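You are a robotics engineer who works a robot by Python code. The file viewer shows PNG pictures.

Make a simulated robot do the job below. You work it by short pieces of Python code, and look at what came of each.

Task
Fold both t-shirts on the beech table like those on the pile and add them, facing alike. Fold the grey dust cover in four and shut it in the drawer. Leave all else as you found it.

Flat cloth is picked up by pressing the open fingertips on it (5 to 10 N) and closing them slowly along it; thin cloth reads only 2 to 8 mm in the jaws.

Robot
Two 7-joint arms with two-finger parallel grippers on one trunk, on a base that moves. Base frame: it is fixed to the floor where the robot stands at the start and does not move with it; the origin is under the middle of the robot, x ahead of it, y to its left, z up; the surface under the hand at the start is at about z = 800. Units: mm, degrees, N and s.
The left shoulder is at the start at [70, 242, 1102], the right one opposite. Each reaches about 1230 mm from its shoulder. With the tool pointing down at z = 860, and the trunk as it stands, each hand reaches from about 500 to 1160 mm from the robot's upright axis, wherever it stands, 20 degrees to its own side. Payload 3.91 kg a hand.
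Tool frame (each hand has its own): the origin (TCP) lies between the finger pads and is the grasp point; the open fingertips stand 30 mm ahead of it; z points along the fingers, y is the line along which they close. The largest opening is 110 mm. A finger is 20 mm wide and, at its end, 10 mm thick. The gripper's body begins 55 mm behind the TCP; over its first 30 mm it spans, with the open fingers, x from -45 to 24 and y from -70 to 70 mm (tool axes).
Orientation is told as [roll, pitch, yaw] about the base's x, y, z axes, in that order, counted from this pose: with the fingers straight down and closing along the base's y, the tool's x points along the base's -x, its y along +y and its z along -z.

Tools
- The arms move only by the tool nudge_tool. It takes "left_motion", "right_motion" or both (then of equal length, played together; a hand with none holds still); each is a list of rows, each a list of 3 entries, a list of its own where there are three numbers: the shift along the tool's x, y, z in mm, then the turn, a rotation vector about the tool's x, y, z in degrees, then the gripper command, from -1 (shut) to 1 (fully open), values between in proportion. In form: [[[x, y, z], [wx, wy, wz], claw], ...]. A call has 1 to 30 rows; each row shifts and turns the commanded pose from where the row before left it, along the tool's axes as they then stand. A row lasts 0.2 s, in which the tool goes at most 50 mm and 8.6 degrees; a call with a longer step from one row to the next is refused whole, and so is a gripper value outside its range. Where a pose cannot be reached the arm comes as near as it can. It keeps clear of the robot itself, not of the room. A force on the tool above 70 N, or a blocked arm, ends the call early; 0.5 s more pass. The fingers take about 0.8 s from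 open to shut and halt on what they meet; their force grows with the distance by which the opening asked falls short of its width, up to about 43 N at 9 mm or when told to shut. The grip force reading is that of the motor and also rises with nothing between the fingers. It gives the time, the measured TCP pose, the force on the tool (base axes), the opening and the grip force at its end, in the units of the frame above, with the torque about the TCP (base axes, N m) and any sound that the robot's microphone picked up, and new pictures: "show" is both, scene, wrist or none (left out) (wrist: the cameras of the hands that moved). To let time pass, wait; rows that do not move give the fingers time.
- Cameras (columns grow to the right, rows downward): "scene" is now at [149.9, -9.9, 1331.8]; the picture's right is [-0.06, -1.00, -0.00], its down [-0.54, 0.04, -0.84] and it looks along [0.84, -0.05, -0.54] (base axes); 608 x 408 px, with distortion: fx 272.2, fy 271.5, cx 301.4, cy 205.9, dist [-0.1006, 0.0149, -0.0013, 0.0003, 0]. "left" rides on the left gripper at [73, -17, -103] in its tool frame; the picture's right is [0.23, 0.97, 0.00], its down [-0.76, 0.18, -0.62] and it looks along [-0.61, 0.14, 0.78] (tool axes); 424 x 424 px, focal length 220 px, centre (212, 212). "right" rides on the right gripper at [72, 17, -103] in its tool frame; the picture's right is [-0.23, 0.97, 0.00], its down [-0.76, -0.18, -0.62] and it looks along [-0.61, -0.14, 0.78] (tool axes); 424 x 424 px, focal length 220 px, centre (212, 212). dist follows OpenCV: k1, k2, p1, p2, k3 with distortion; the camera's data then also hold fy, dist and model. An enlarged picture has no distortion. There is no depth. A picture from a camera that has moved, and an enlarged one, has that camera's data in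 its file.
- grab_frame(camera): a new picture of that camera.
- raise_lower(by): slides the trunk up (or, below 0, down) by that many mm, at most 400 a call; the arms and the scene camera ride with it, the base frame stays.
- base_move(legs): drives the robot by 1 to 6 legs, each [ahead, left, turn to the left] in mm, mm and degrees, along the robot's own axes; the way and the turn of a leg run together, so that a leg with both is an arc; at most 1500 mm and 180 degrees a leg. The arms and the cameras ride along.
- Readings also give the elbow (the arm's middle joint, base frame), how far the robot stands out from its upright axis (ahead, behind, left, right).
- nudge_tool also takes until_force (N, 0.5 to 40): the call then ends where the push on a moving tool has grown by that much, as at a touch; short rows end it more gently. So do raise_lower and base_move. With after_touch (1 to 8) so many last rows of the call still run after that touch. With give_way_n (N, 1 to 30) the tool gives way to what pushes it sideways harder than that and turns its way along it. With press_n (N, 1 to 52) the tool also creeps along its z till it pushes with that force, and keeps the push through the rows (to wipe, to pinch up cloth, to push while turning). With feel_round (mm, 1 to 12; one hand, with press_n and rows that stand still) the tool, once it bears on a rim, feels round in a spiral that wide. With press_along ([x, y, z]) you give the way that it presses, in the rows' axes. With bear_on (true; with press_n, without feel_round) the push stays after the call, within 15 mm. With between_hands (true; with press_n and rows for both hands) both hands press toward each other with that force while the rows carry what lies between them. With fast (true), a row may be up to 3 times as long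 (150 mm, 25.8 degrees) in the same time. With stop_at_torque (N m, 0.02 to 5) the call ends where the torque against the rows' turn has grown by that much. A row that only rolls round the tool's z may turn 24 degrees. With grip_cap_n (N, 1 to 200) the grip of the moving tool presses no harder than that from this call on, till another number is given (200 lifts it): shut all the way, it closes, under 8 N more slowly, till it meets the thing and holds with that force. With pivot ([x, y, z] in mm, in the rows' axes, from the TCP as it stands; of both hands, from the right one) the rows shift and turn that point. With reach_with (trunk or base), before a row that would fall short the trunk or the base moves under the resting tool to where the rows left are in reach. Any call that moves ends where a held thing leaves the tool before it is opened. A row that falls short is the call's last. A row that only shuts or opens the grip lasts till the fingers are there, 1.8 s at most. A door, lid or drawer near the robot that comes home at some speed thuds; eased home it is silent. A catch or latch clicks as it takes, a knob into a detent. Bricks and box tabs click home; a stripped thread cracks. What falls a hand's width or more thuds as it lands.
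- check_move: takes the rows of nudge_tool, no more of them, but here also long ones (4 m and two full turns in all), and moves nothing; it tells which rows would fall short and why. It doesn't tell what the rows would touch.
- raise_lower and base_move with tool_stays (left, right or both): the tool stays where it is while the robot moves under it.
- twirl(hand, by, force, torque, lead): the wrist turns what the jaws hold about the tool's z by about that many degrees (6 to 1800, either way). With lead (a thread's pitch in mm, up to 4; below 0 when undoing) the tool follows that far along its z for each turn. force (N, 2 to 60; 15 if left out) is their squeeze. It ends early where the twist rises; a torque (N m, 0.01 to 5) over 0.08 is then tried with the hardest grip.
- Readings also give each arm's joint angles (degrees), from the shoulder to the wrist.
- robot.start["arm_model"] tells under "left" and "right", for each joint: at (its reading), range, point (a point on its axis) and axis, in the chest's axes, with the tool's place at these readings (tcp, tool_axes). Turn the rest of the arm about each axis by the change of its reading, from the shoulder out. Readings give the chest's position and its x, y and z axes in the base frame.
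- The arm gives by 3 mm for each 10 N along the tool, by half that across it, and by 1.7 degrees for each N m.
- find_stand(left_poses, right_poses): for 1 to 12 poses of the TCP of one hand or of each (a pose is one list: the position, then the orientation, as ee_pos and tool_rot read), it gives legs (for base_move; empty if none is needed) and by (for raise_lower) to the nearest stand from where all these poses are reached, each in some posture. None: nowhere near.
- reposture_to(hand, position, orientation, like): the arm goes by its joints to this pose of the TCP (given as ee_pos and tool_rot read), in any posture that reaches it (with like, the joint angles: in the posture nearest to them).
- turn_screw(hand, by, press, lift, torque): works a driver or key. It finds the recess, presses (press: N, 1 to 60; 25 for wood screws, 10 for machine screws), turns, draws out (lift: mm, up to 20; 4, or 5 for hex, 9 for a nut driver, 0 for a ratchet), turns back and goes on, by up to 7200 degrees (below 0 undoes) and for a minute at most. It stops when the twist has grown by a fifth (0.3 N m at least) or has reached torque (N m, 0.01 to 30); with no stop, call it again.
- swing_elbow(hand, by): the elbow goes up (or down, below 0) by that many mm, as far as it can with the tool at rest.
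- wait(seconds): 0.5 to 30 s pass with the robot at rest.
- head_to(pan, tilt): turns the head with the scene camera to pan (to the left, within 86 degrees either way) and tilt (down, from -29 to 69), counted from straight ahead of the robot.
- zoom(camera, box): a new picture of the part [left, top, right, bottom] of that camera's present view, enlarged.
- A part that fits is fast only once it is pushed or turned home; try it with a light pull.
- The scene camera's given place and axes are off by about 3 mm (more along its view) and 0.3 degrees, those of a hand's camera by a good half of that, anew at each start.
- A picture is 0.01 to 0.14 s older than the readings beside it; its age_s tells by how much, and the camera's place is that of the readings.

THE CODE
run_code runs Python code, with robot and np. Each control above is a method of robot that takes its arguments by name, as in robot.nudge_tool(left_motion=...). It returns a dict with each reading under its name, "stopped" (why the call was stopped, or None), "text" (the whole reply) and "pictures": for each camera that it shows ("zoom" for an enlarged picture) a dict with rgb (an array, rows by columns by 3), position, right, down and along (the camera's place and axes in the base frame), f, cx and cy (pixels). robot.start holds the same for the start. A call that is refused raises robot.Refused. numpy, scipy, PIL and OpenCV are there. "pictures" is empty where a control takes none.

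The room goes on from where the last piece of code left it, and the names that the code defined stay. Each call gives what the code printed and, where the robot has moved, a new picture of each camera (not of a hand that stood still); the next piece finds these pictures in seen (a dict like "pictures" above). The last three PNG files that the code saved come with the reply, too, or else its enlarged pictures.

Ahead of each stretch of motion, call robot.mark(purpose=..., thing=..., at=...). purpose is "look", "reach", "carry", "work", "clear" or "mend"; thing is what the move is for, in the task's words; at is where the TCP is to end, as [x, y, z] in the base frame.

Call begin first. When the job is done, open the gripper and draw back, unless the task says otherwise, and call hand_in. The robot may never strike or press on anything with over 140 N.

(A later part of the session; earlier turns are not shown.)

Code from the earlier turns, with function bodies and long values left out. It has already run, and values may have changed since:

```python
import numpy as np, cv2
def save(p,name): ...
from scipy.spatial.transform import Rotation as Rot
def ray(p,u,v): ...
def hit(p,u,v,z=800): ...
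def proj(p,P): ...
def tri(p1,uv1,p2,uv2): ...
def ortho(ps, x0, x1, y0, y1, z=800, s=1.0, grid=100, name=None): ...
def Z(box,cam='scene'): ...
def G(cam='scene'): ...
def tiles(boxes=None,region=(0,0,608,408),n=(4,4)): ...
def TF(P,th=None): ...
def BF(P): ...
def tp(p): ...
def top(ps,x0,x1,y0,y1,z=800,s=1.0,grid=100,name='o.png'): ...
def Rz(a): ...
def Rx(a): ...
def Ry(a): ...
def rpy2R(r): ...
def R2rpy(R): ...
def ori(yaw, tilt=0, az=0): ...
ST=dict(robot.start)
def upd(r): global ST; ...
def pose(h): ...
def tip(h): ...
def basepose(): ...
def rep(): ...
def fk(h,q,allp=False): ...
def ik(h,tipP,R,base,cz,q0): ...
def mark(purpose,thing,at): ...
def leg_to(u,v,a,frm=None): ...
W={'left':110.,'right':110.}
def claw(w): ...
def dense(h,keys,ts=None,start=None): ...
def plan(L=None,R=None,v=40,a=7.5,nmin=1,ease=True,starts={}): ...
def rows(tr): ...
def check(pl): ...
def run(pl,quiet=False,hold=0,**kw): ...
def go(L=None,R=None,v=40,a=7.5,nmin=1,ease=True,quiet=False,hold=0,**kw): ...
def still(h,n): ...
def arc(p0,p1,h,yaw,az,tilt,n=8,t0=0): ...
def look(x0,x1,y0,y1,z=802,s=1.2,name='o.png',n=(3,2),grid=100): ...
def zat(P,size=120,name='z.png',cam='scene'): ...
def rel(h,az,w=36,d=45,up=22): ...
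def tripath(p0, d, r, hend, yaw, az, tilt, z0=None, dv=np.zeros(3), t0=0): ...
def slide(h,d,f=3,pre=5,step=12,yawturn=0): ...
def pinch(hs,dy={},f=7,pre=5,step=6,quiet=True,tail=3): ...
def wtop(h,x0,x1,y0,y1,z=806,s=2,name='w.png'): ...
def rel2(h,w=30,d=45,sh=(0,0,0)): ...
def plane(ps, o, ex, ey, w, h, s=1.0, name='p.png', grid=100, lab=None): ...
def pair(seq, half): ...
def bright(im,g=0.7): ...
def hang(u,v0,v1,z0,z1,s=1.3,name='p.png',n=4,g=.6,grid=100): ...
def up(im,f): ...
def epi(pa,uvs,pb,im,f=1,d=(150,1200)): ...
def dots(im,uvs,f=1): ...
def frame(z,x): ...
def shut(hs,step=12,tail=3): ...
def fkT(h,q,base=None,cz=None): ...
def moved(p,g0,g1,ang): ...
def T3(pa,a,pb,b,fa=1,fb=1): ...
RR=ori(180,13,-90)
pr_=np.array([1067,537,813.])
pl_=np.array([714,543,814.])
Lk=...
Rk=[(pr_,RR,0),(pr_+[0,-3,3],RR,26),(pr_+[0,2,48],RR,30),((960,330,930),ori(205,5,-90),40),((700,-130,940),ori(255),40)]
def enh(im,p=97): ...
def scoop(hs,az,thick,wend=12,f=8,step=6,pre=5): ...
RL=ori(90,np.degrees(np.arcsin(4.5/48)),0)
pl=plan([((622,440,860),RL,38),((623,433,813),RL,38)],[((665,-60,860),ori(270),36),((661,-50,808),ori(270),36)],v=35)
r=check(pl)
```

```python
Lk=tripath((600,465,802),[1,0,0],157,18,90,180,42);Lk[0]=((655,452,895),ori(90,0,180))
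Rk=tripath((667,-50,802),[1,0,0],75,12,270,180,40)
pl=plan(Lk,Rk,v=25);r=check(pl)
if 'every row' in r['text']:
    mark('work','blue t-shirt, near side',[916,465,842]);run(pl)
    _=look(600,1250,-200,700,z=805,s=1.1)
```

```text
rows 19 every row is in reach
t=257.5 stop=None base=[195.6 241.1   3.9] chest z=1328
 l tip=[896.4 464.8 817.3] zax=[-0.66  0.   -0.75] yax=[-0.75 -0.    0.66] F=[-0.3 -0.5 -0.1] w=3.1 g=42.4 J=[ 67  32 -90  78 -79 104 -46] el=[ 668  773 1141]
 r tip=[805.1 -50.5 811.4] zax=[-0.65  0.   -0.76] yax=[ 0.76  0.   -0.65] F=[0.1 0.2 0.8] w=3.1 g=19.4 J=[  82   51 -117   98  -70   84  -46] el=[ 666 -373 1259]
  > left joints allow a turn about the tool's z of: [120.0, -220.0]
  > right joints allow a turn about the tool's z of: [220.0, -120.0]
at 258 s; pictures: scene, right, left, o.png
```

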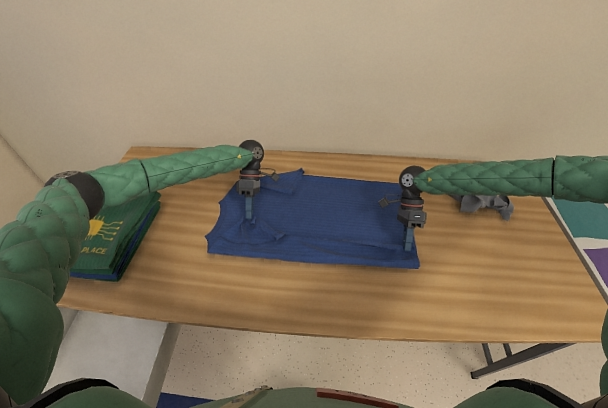

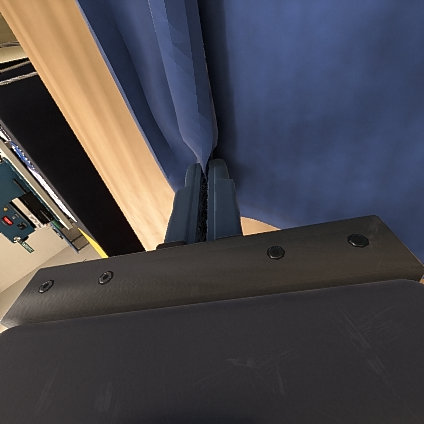

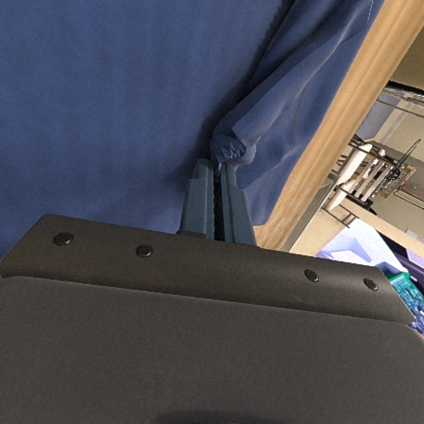

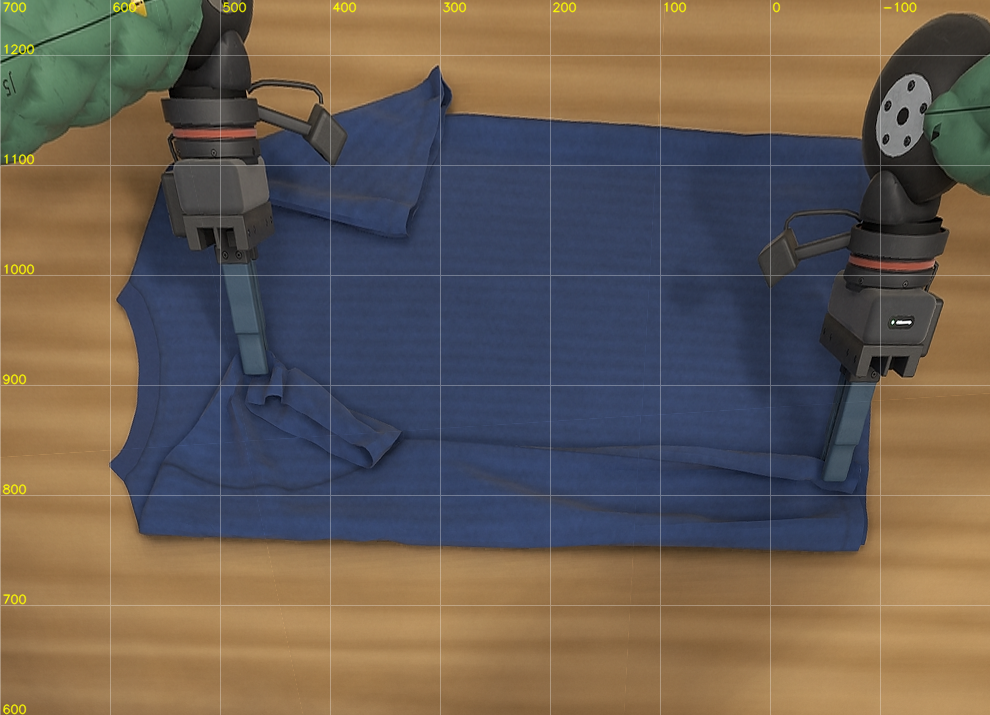

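```python
mark('reach','blue t-shirt, far sleeve and hem corner',[1036,352,890])
Lk=rel('left',0,w=32)+[((1000,400,875),ori(90,12,180),36),((1036,352,862),ori(90),36)]
Rk=rel('right',0,w=32)+[((1000,-60,875),ori(270,12,180),36),((1098,-66,862),ori(270),36)]
pl=plan(Lk,Rk,v=35);r=check(pl)
if 'every row' in r['text']:
    run(pl)
    save(np.hstack([enh(top([G('left')],960,1160,250,450,z=810,s=2.5,name=None,grid=50)),enh(top([G('right')],960,1160,-130,70,z=803,s=2.5,name=None,grid=50))]),'o.png')
```

```text
rows 12 every row is in reach
t=260.6 stop=None base=[195.6 241.1   3.9] chest z=1328
 l tip=[1035.9  351.6  861. ] zax=[-0.  0. -1.] yax=[-1.  0.  0.] F=[ 0.1  0.3 -0.1] w=35.0 g=0.0 J=[  75   27  -94   84 -103   78  -35] el=[ 715  730 1200]
 r tip=[1098.5  -66.   862. ] zax=[ 0.  0. -1.] yax=[ 1. -0.  0.] F=[-0.1 -0.   0.7] w=35.0 g=0.0 J=[  87   45 -112   81  -88   66  -50] el=[ 711 -327 1295]
  > left joints allow a turn about the tool's z of: [130.0, -210.0]
  > right joints allow a turn about the tool's z of: [220.0, -120.0]
at 261 s; pictures: scene, right, left, o.png
```

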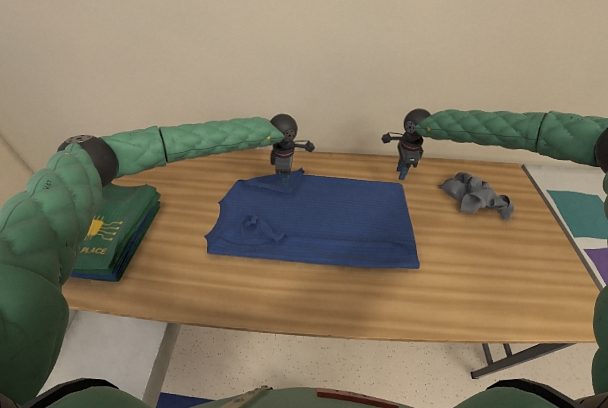

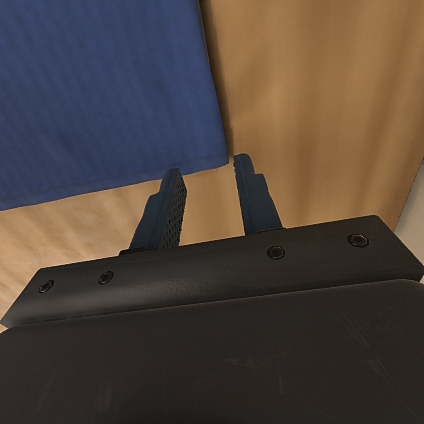

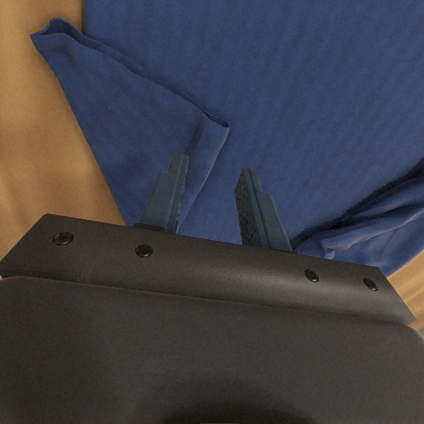

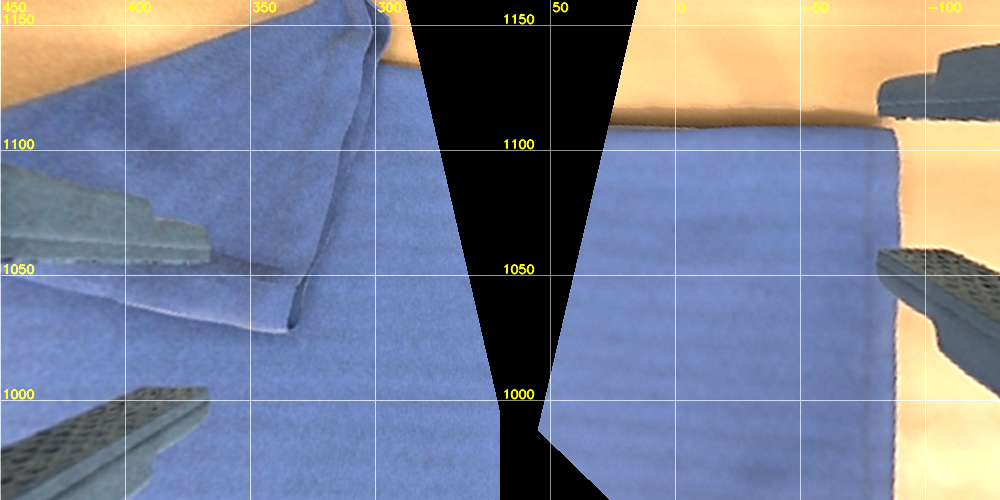

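```python
go([((1040,357,812),ori(90),36)],[((1087,-66,809),ori(270),36)],v=30,quiet=True)
scoop(['left','right'],{'left':0,'right':180},0,f=6)
```

```text
pressed {'left': (array([1040.1,  356.8,  804. ]), [-0.4, 1.1, 5.0]), 'right': (array([1086.5,  -65.5,  801.3]), [0.2, -0.7, 3.5])}
t=265.1 stop=None base=[195.6 241.1   3.9] chest z=1328
 l tip=[1052.4  357.   803.9] zax=[-0. -0. -1.] yax=[-1.  0.  0.] F=[-0.7  0.5  5.3] w=2.9 g=42.8 J=[  72   25  -95   78 -104   75  -39] el=[ 716  712 1171]
 r tip=[1075.   -65.4  801. ] zax=[-0. -0. -1.] yax=[ 1. -0. -0.] F=[0.4 1.3 7.4] w=2.8 g=42.7 J=[  83   45 -113   81  -91   62  -49] el=[ 707 -326 1265]
  > left joints allow a turn about the tool's z of: [130.0, -220.0]
  > right joints allow a turn about the tool's z of: [220.0, -120.0]
at 265 s; pictures: scene, right, left
```

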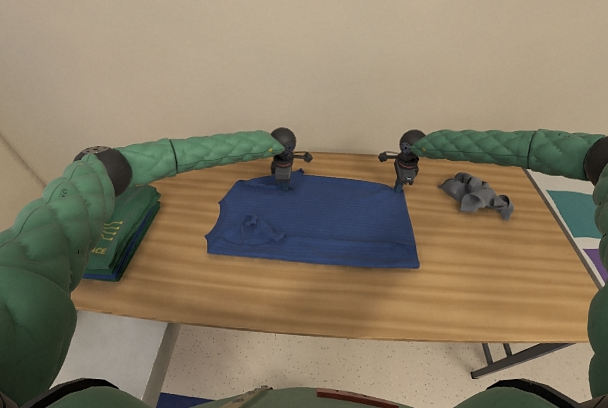

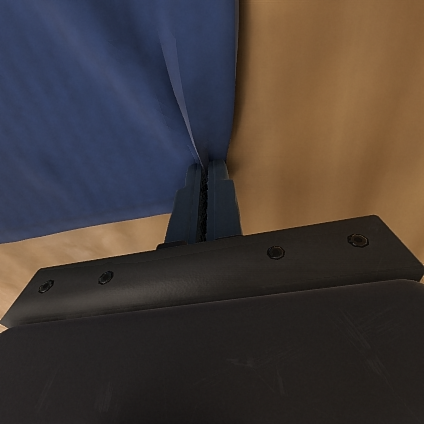

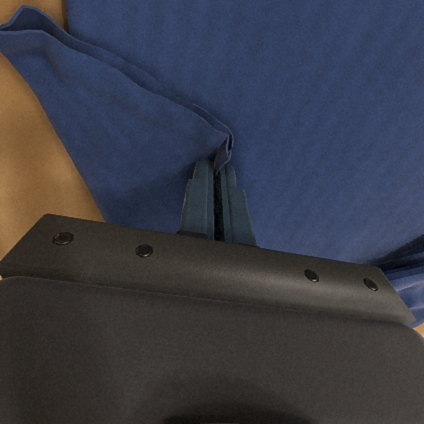

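```python
Rk=tripath((1080,-66,801),[-1,0,0],61,12,270,0,38)
Lk=[((1065,390,890),ori(90,5,0)),((1055,415,965),ori(90,12,0)),((1030,421,982),ori(90,18,0)),((998,421,968),ori(90,23,0)),((925,421,898),ori(90,32,0)),((852,421,826),ori(90,38,0))]
pl=plan(Lk,Rk,v=25);r=check(pl)
if 'every row' in r['text']:
    mark('work','blue t-shirt, far side',[834,421,850]);run(pl)
    _=look(600,1250,-200,700,z=807,s=1.1)
```

```text
rows 20 every row is in reach
t=269.5 stop=None base=[195.6 241.1   3.9] chest z=1327
 l tip=[850.8 420.1 823.9] zax=[ 0.61 -0.   -0.79] yax=[-0.79 -0.   -0.61] F=[0.4 0.7 0.5] w=2.8 g=43.4 J=[  64   47 -101  122 -162   71    0] el=[ 573  880 1148]
 r tip=[969.9 -66.2 810.5] zax=[ 0.62  0.   -0.78] yax=[ 0.78 -0.    0.62] F=[-0.4  0.1  1. ] w=2.8 g=42.8 J=[  76   60 -113  112 -157   51   -1] el=[ 595 -432 1243]
  > left joints allow a turn about the tool's z of: [210.0, -190.0]
  > right joints allow a turn about the tool's z of: [240.0, -190.0]
at 270 s; pictures: scene, right, left, o.png
```

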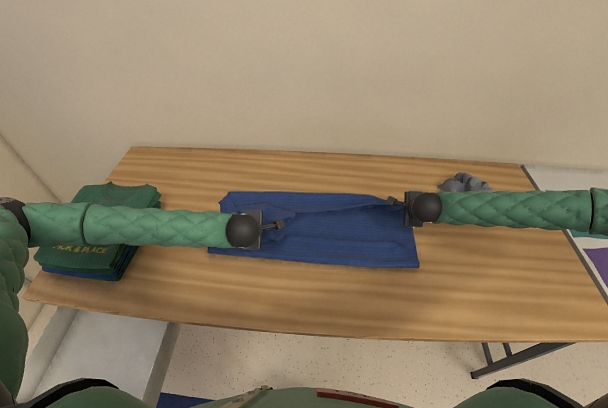

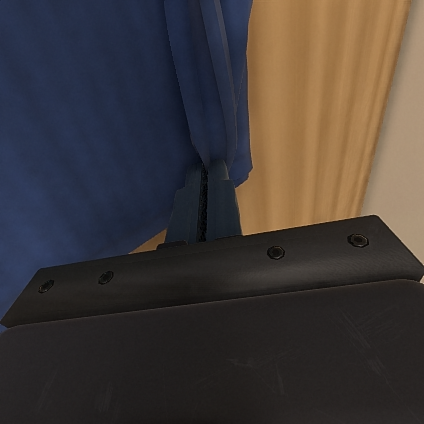

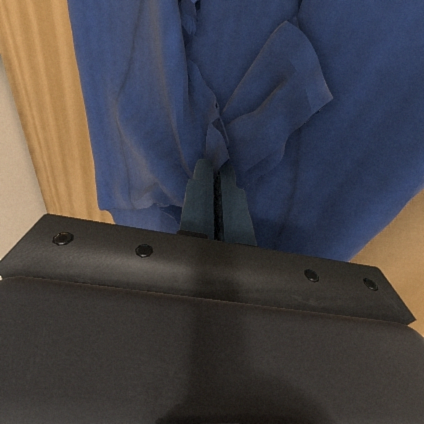

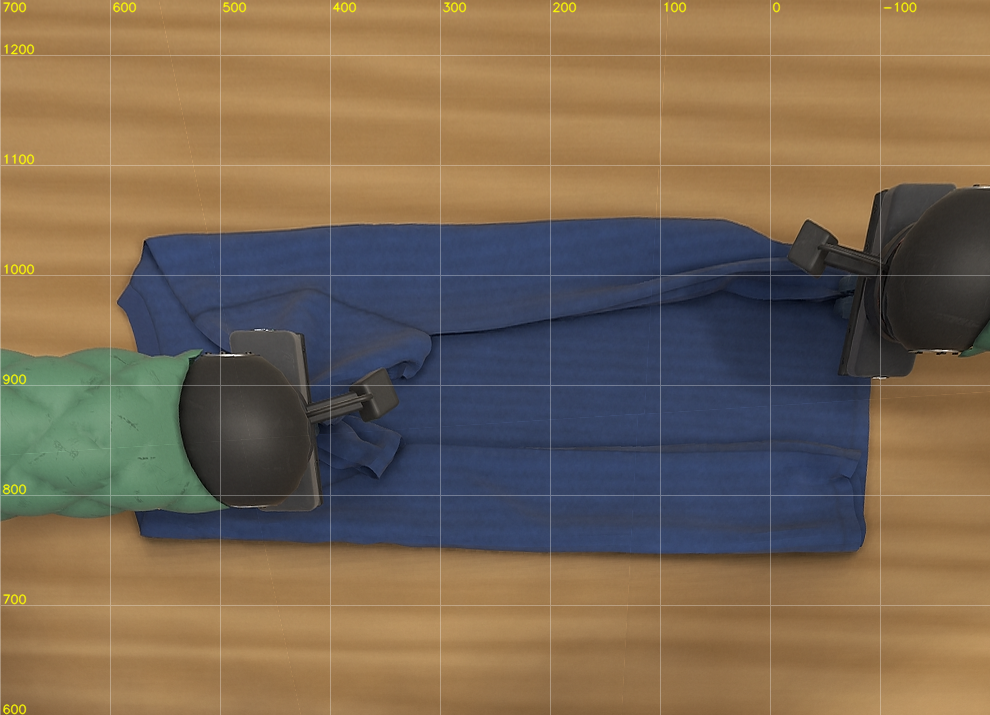

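```python
mark('work','blue t-shirt, far side',[930,-72,837])
go(R=[((948,-73,813),ori(270,36,0))],v=10,quiet=True)
_=look(600,1250,-200,700,z=807,s=1.1)
save(up(enh(Z([130,0,330,200],'right')['rgb']),1.5),'z.png');rep()
```

```text
t=270.9 stop=None base=[195.6 241.1   3.9] chest z=1327
 l tip=[851.1 420.2 824. ] zax=[ 0.61 -0.   -0.79] yax=[-0.79 -0.   -0.61] F=[0.3 0.7 0.5] w=2.8 g=43.3 J=[  64   47 -101  122 -162   71    0] el=[ 573  881 1149]
 r tip=[947.8 -73.5 813. ] zax=[ 0.59 -0.   -0.81] yax=[0.81 0.   0.59] F=[-0.3  0.3  0.9] w=2.8 g=43.0 J=[  78   62 -114  114 -155   51   -2] el=[ 585 -440 1252]
  > right joints allow a turn about the tool's z of: [240.0, -190.0]
at 271 s; pictures: scene, right, o.png, z.png
```

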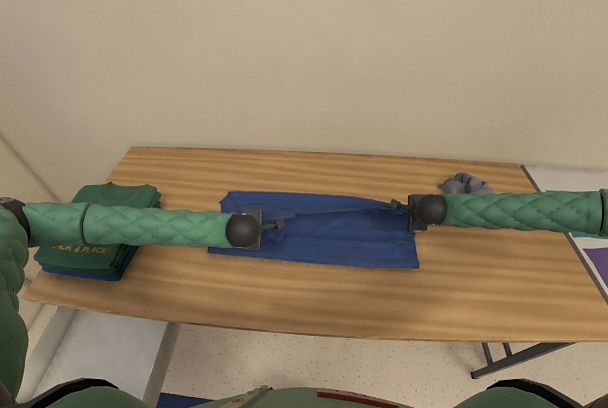

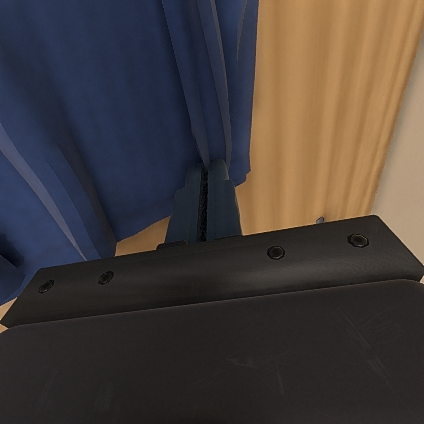

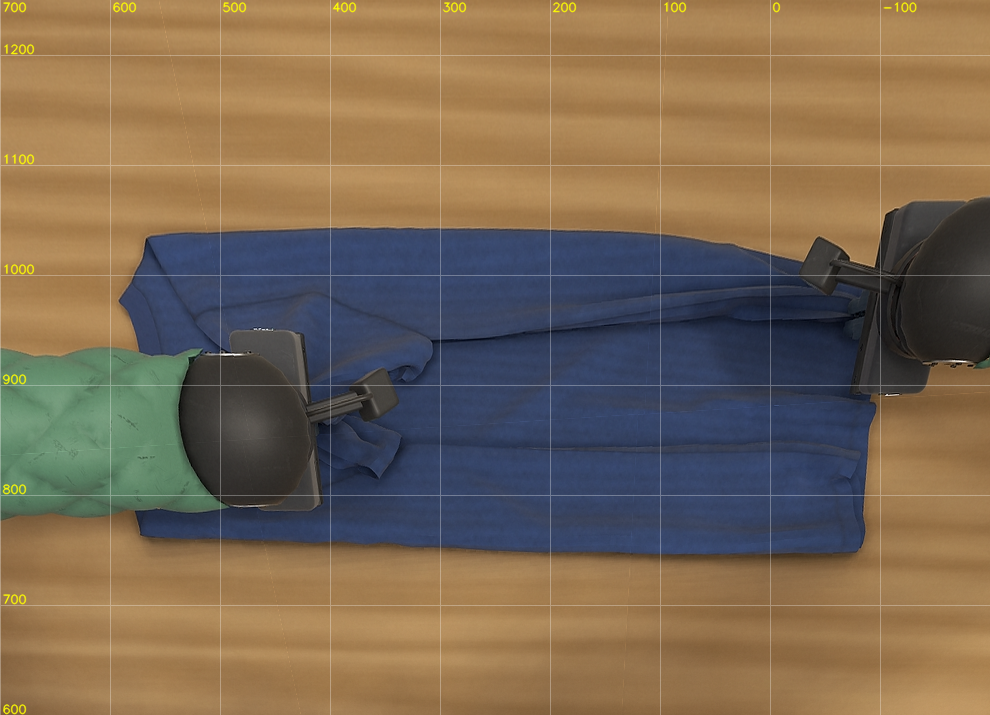

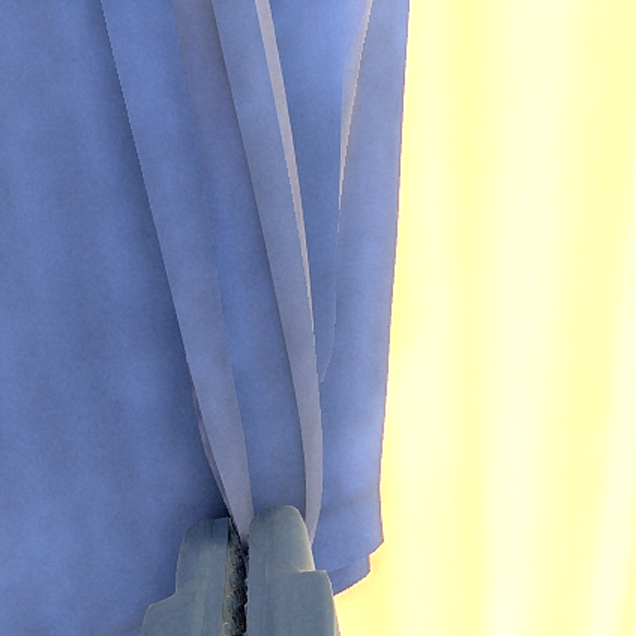

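```python
mark('mend','blue t-shirt, far hem corner',[956,-70,835])
go(R=[((975,-70,811),ori(270,36,0))],v=10,quiet=True)
mark('clear','blue t-shirt',[1000,150,930])
Lk=rel2('left',w=30,d=45)[1:]+[((900,380,920),ori(110,10,0),40),((980,280,950),ori(150),44)]
Rk=rel2('right',w=30,d=45)[1:]+[((860,-90,900),ori(245,10,0),40),((775,-130,900),ori(195),44)]
pl=plan(Lk,Rk,v=40);r=check(pl)
if 'every row' in r['text']:
    run(pl)
    _=look(600,1250,-200,700,z=807,s=1.1)
```

```text
rows 16 every row is in reach
t=277.0 stop=None base=[195.6 241.1   3.9] chest z=1328
 l tip=[980.  280.4 949.9] zax=[-0.  0. -1.] yax=[-0.5  -0.87 -0.  ] F=[ 0.3  0.4 -0.3] w=42.8 g=0.1 J=[  72   25  -82   94 -107   91   34] el=[ 716  714 1178]
 r tip=[ 775.5 -130.1  900.2] zax=[-0.  0. -1.] yax=[ 0.25 -0.97 -0.  ] F=[0.2 0.1 0.3] w=42.7 g=0.1 J=[  84   76 -109  126 -107   71   42] el=[ 481 -502 1299]
  > left joints allow a turn about the tool's z of: [200.0, -150.0]
  > right joints allow a turn about the tool's z of: [130.0, -210.0]
at 277 s; pictures: scene, right, left, o.png
```

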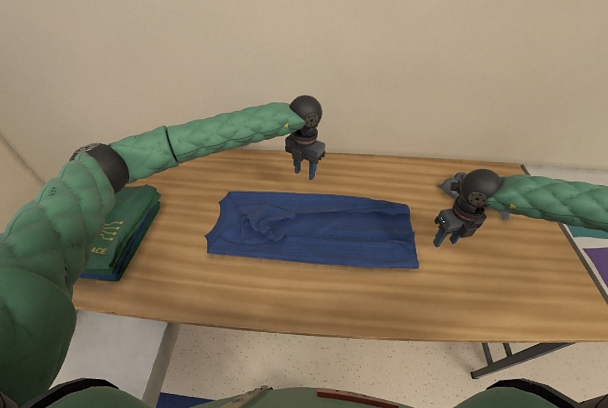

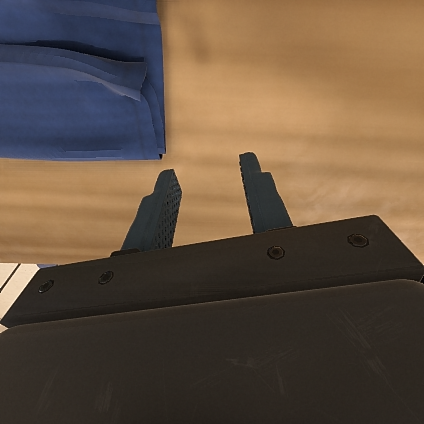

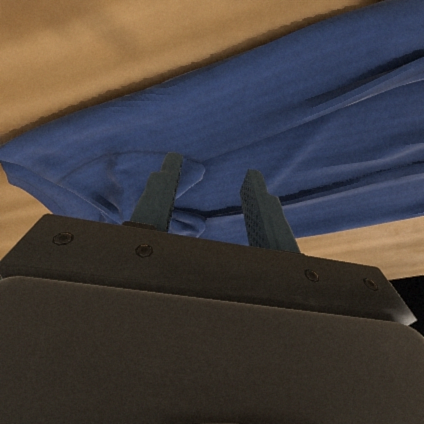

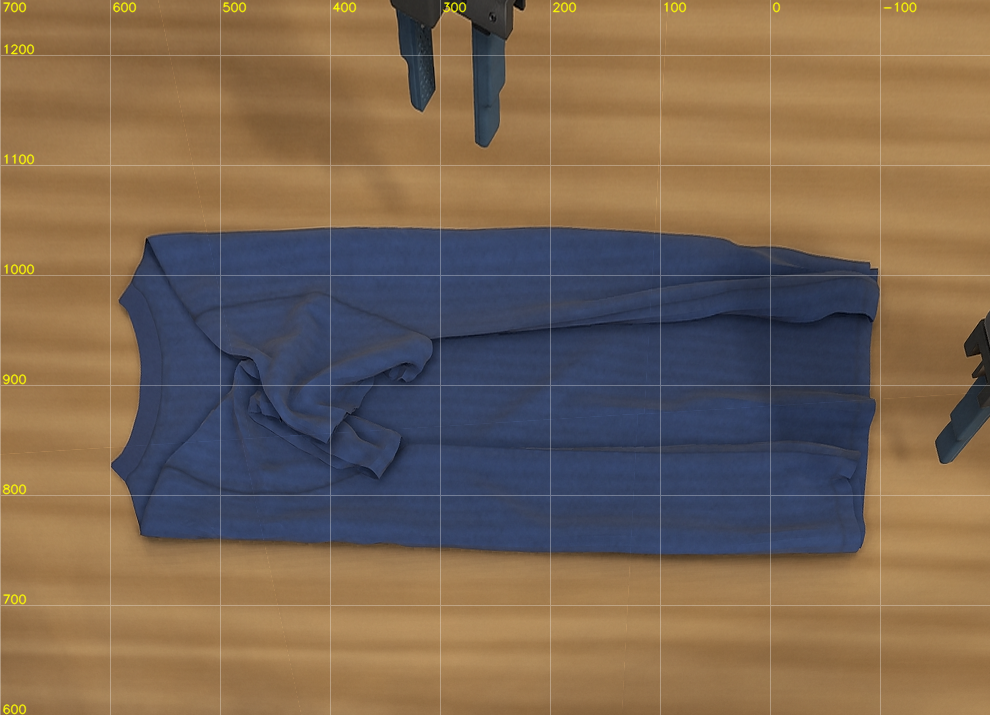

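```python
Lk=[((985,-10,880),ori(175),44),((984,-57,822),ori(180),44)]
Rk=[((770,-70,860),ori(183),44),((768,-46,814),ori(180),44)]
pl=plan(Lk,Rk,v=42);r=check(pl)
if 'every row' in r['text']:
    mark('reach','blue t-shirt, hem corners',[984,-43,835]);run(pl,quiet=True)
    save(np.hstack([enh(G('left')['rgb']),enh(G('right')['rgb'])]),'z.png')
    pinch(['left','right'],{'left':-14,'right':-14},f=8,pre=7)
```

```text
rows 11 every row is in reach
pressed {'left': (array([984.5, -58.2, 806.6]), [0.2, 1.3, 7.8]), 'right': (array([767. , -46. , 804.5]), [1.1, -0.4, 4.0])}
t=283.9 stop=None base=[195.6 241.1   3.9] chest z=1328
 l tip=[983.8 -44.8 805.8] zax=[-0.   -0.01 -1.  ] yax=[ 0.   -1.    0.01] F=[ 0.2 -1.2  8. ] w=3.4 g=43.2 J=[  65   -9  -87   58 -115   83   65] el=[ 735  394 1107]
 r tip=[767.9 -32.6 803.5] zax=[ 0.01 -0.   -1.  ] yax=[ 0. -1.  0.] F=[-0.1 -2.5  7.5] w=2.2 g=37.8 J=[  75   62 -110  123 -117   67   71] el=[ 578 -443 1243]
  > left joints allow a turn about the tool's z of: [230.0, -120.0]
  > right joints allow a turn about the tool's z of: [100.0, -250.0]
at 284 s; pictures: scene, right, left, z.png
```

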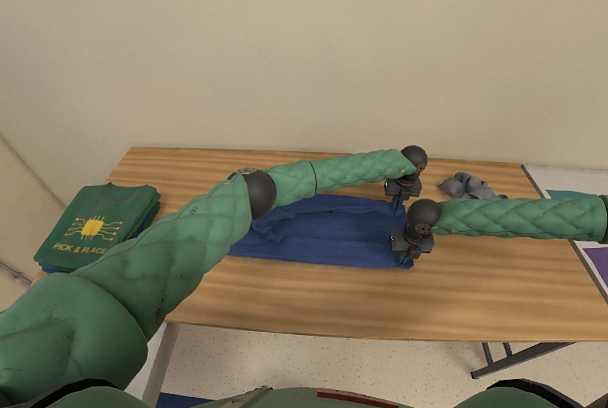

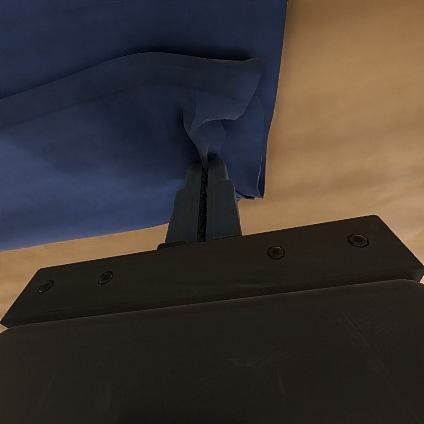

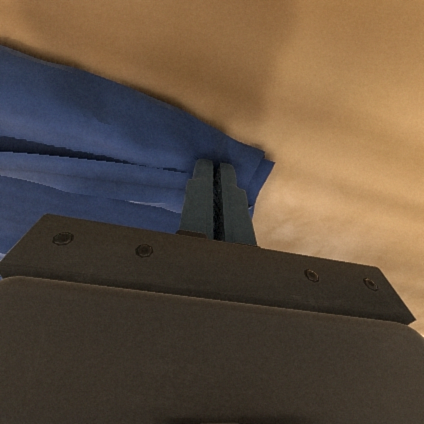

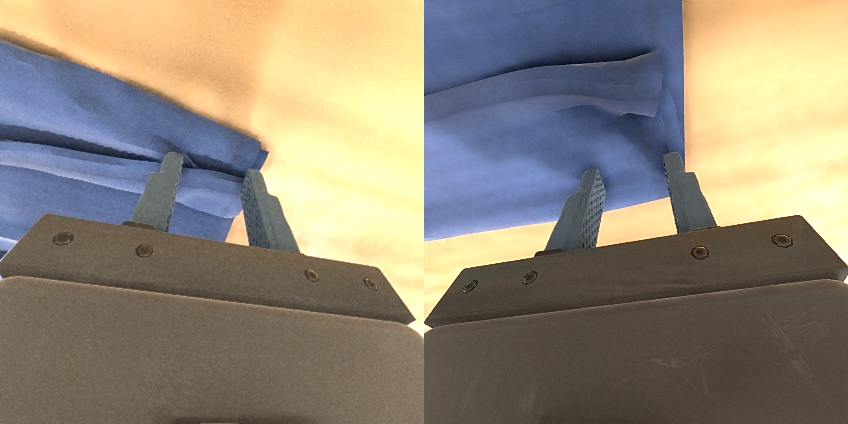

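```python
mark('mend','blue t-shirt, hem corners',[984,-70,836])
RL=ori(180,8,90);RR=ori(180,6,90)
Lk=[((984,-58,808),ori(180),40),((985,-66,826),ori(180,4,90),44),((986,-76,820),RL,44)]
Rk=[((768,-46,806),ori(180),40),((768,-54,820),ori(180,3,90),44),((768,-64,813),RR,44)]
go(Lk,Rk,v=14,quiet=True)
save(np.hstack([enh(top([G('left')],920,1080,-130,30,z=805,s=3,name=None,grid=50)),enh(top([G('right')],720,880,-130,30,z=804,s=3,name=None,grid=50))]),'o.png');rep()
```

```text
t=286.7 stop=None base=[195.6 241.1   3.9] chest z=1328
 l tip=[986.8 -74.3 816.6] zax=[ 0.    0.14 -0.99] yax=[ 0.   -0.99 -0.14] F=[0.1 0.4 0.2] w=45.1 g=0.2 J=[  67  -17  -89   49 -116   88   64] el=[ 728  325 1133]
 r tip=[766.9 -62.3 810.3] zax=[-0.    0.11 -0.99] yax=[ 0.   -0.99 -0.11] F=[0.2 0.1 0.2] w=44.2 g=0.1 J=[  74   68 -109  123 -112   61   63] el=[ 534 -472 1254]
  > left joints allow a turn about the tool's z of: [230.0, -110.0]
  > right joints allow a turn about the tool's z of: [110.0, -240.0]
at 287 s; pictures: scene, right, left, o.png
```

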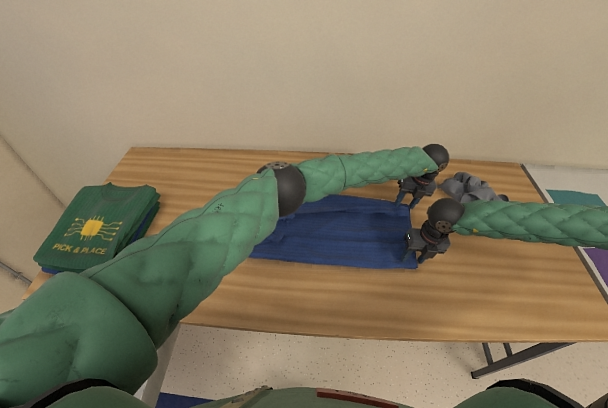

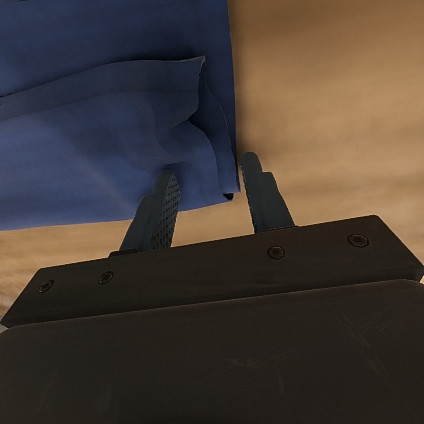

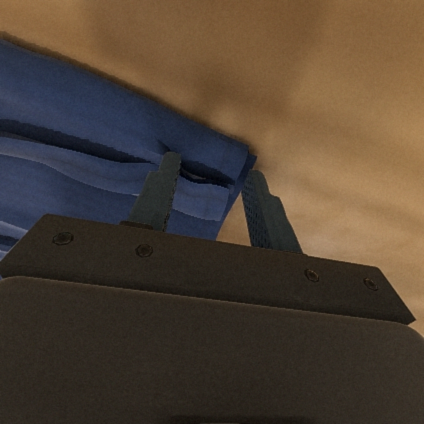

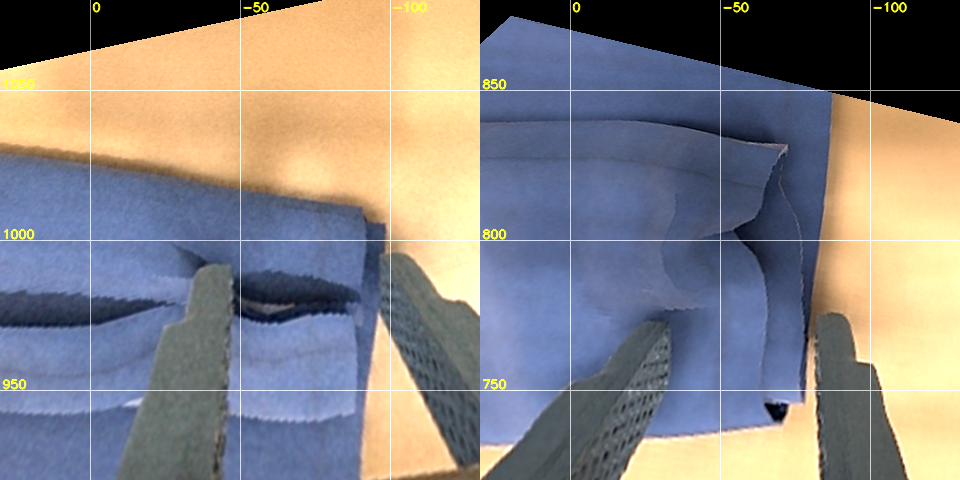

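```python
go([((990,-80,813),RL,44)],[((766,-63,809),RR,44)],v=14,quiet=True)
scoop(['left','right'],90,{'left':7,'right':5},f=9,pre=6)
```

```text
pressed {'left': (array([990. , -77.3, 804.1]), [-0.9, 5.8, 13.0]), 'right': (array([765.9, -62.5, 802.3]), [-0.4, -2.2, 10.0])}
t=291.1 stop=stopped in row 7 (left hand): the held thing left the tool; the commanded pose is now the measured one base=[195.6 241.2   3.9] chest z=1328
 l tip=[990.1 -64.  805.2] zax=[-0.    0.3  -0.95] yax=[-0.   -0.95 -0.3 ] F=[0.1 0.1 1.8] w=12.0 g=1.7 J=[  68  -22  -93   41 -116   93   62] el=[ 715  284 1140]
 r tip=[766.6 -47.4 803.2] zax=[-0.01  0.23 -0.97] yax=[-0.   -0.97 -0.23] F=[-0.4 -0.2  1.3] w=11.8 g=1.6 J=[  72   69 -107  122 -108   54   59] el=[ 524 -476 1248]
  > left hand out of reach, approached as far as the arm can: row 6 (row 6: joint 2 at its end (1 is at the shoulder); short by 0.0 mm and 1.0 degrees)
  > left joints allow a turn about the tool's z of: [230.0, 0.0]
  > right joints allow a turn about the tool's z of: [110.0, -230.0]
  > stopped in row 7 (left hand): the held thing left the tool; the commanded pose is now the measured one
at 291 s; pictures: scene, right, left
```

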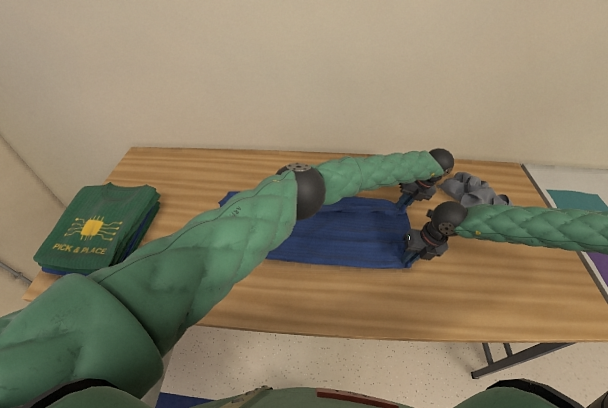

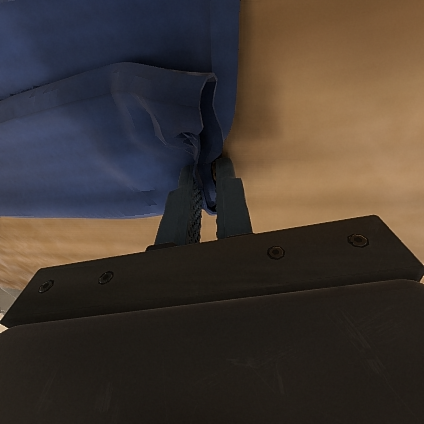

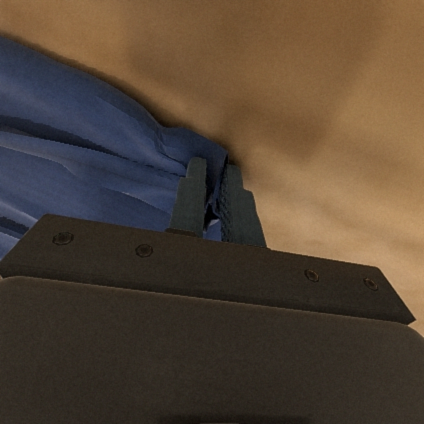

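```python
upd(robot.nudge_tool(left_motion=[[[0,0,0],[0,0,0],-1]]*3,right_motion=[[[0,0,0],[0,0,0],-1]]*3));W['left']=W['right']=0.;rep()
save(np.hstack([up(enh(Z([140,80,290,230],'left')['rgb']),1.3),up(enh(Z([140,80,290,230],'right')['rgb']),1.3)]),'z.png')
```

```text
t=292.1 stop=None base=[195.6 241.1   3.9] chest z=1328
 l tip=[989.6 -64.5 807.5] zax=[-0.    0.3  -0.95] yax=[-0.   -0.95 -0.3 ] F=[0.1 2.4 6.6] w=5.3 g=43.2 J=[  68  -22  -93   40 -116   93   61] el=[ 714  281 1142]
 r tip=[766.3 -47.7 803.4] zax=[-0.01  0.24 -0.97] yax=[-0.   -0.97 -0.24] F=[0.3 0.1 1.5] w=4.0 g=42.9 J=[  72   69 -107  121 -108   54   59] el=[ 524 -476 1248]
  > left joints allow a turn about the tool's z of: [230.0, 0.0]
  > right joints allow a turn about the tool's z of: [110.0, -230.0]
at 292 s; pictures: scene, right, left, z.png
```

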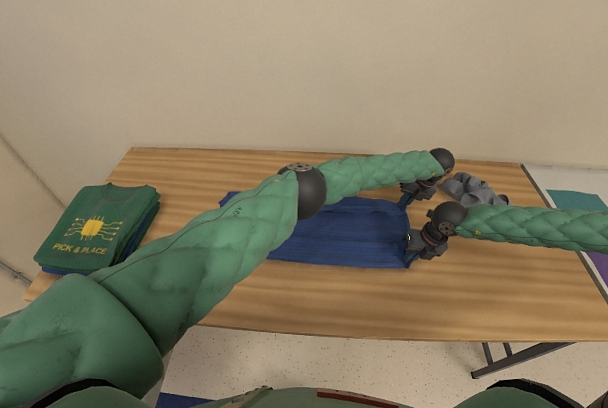

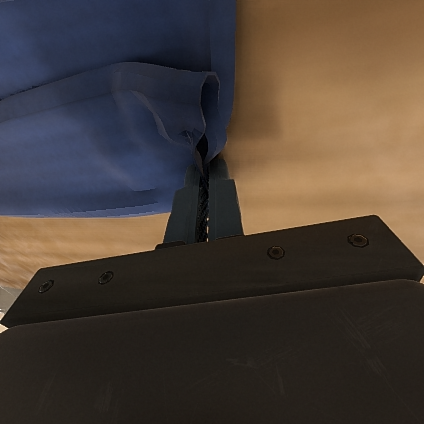

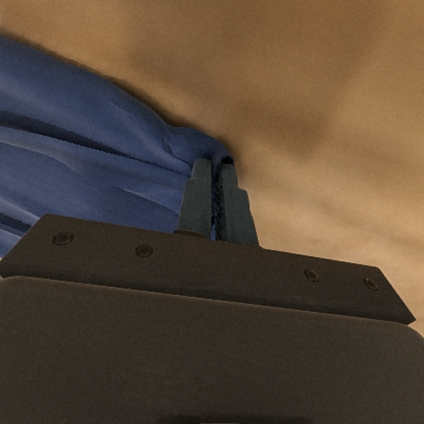

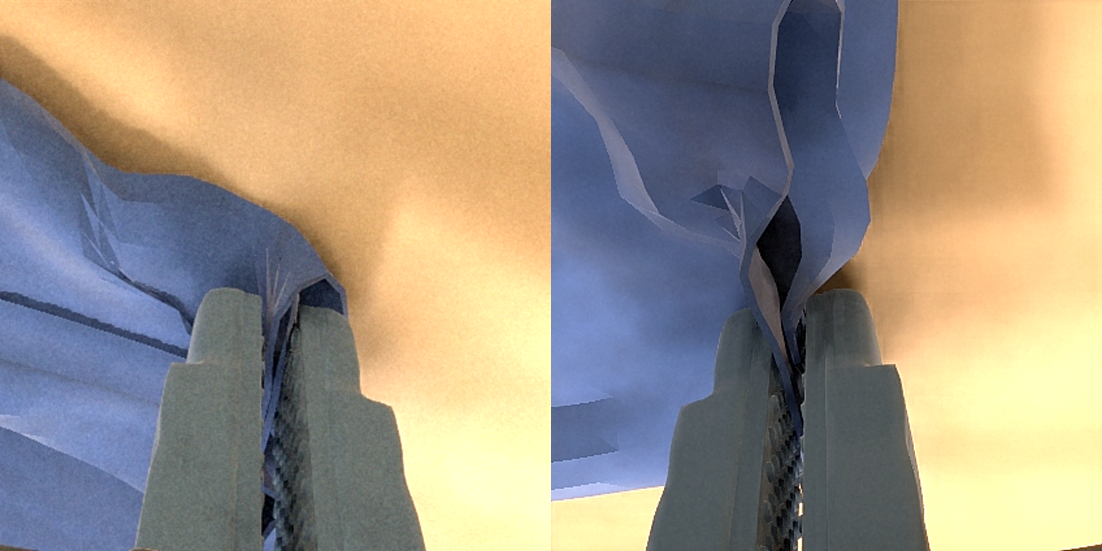

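```python
for tl in [38,30,22]:
    Lk=tripath(tip('left'),[0,1,0],310,18,180,-90,40,dv=[22,0,0],z0=803,t0=-17);Rk=tripath(tip('right'),[0,1,0],302,18,180,-90,tl,dv=[16,0,0],z0=803,t0=-13)
    pl=plan(Lk,Rk,v=32);r=check(pl)
    if 'every row' in r['text']: break
print(tl)
if 'every row' in r['text']:
    mark('work','blue t-shirt, hem',[1012,558,845]);run(pl)
    _=look(650,1130,150,700,z=812,n=(2,2))
```

```text
rows 29 every row is in reach
38
t=299.0 stop=None base=[195.6 241.1   3.9] chest z=1328
 l tip=[1010.7  540.1  816.1] zax=[ 0.   -0.65 -0.76] yax=[-0.   -0.76  0.65] F=[ 0.1 -1.1  3.1] w=5.2 g=42.9 J=[ 47  44 -57  80 -81  69  16] el=[ 538  856 1059]
 r tip=[783.1 537.7 818.3] zax=[ 0.   -0.62 -0.79] yax=[-0.   -0.79  0.62] F=[ 0.1 -0.5  0.7] w=3.8 g=42.8 J=[  80  -16 -117   71  -90  102   94] el=[ 765  219 1221]
  > left joints allow a turn about the tool's z of: [180.0, -160.0]
  > right joints allow a turn about the tool's z of: [80.0, -260.0]
at 299 s; pictures: scene, right, left, o.png
```

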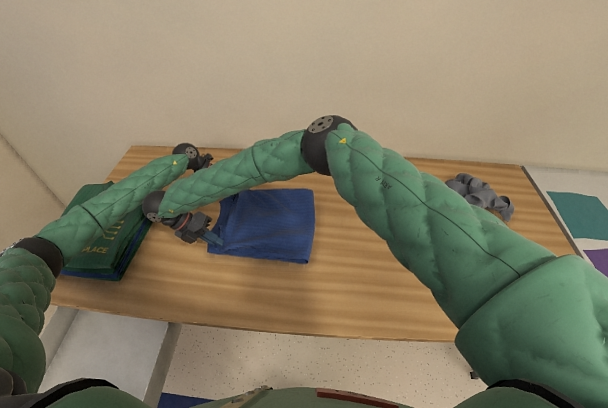

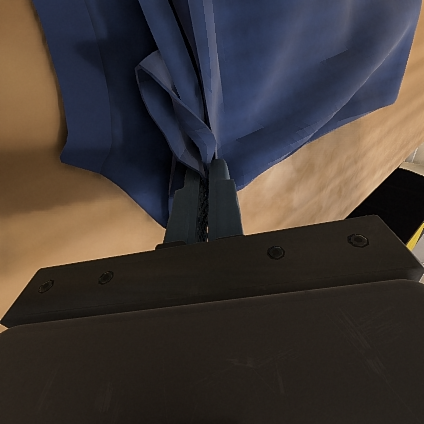

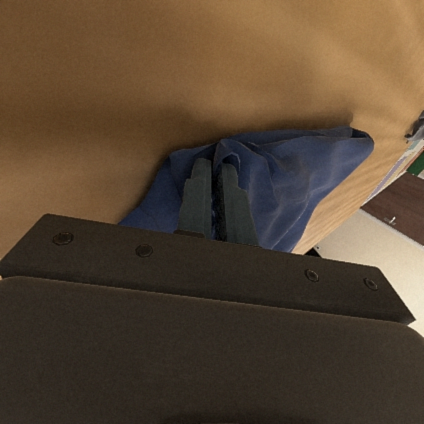

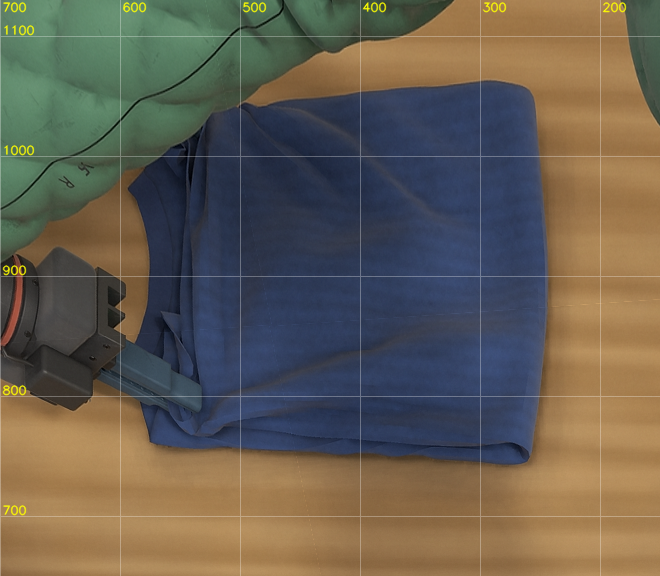

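```python
mark('clear','blue t-shirt',[1010,270,920])
Lk=rel2('left',sh=(0,4,3))+[((1012,490,905),ori(180,10,-90),40),((1010,275,885),ori(180,8,90),42)]
Rk=rel2('right',sh=(-3,4,1),d=35)+[((780,470,905),ori(180,10,-90),40),((775,275,885),ori(180,8,90),42)]
pl=plan(Lk,Rk,v=40);r=check(pl)
if 'every row' in r['text']:
    run(pl)
    a=top([G('left')],700,1100,200,480,z=812,s=1.6,name=None,grid=50);b=top([G('right')],700,1100,200,480,z=812,s=1.6,name=None,grid=50)
    save(enh(np.hstack([a,b])),'o2.png')
    _=look(650,1130,150,700,z=812,n=(2,2))
```

```text
rows 14 every row is in reach
t=302.5 stop=None base=[195.6 241.1   3.9] chest z=1328
 l tip=[1010.5  273.2  883.8] zax=[-0.    0.14 -0.99] yax=[-0.   -0.99 -0.14] F=[0.2 0.1 0.1] w=40.2 g=0.0 J=[  66   19  -80   85 -117   97   60] el=[ 721  658 1125]
 r tip=[775.1 274.3 885.5] zax=[-0.01  0.14 -0.99] yax=[ 0.   -0.99 -0.14] F=[ 0.3 -0.1  0.5] w=42.2 g=0.0 J=[  82   33 -108  120 -108   66   94] el=[ 763 -235 1254]
  > left joints allow a turn about the tool's z of: [230.0, -130.0]
  > right joints allow a turn about the tool's z of: [80.0, -270.0]
at 302 s; pictures: scene, right, left, o2.png, o.png
```

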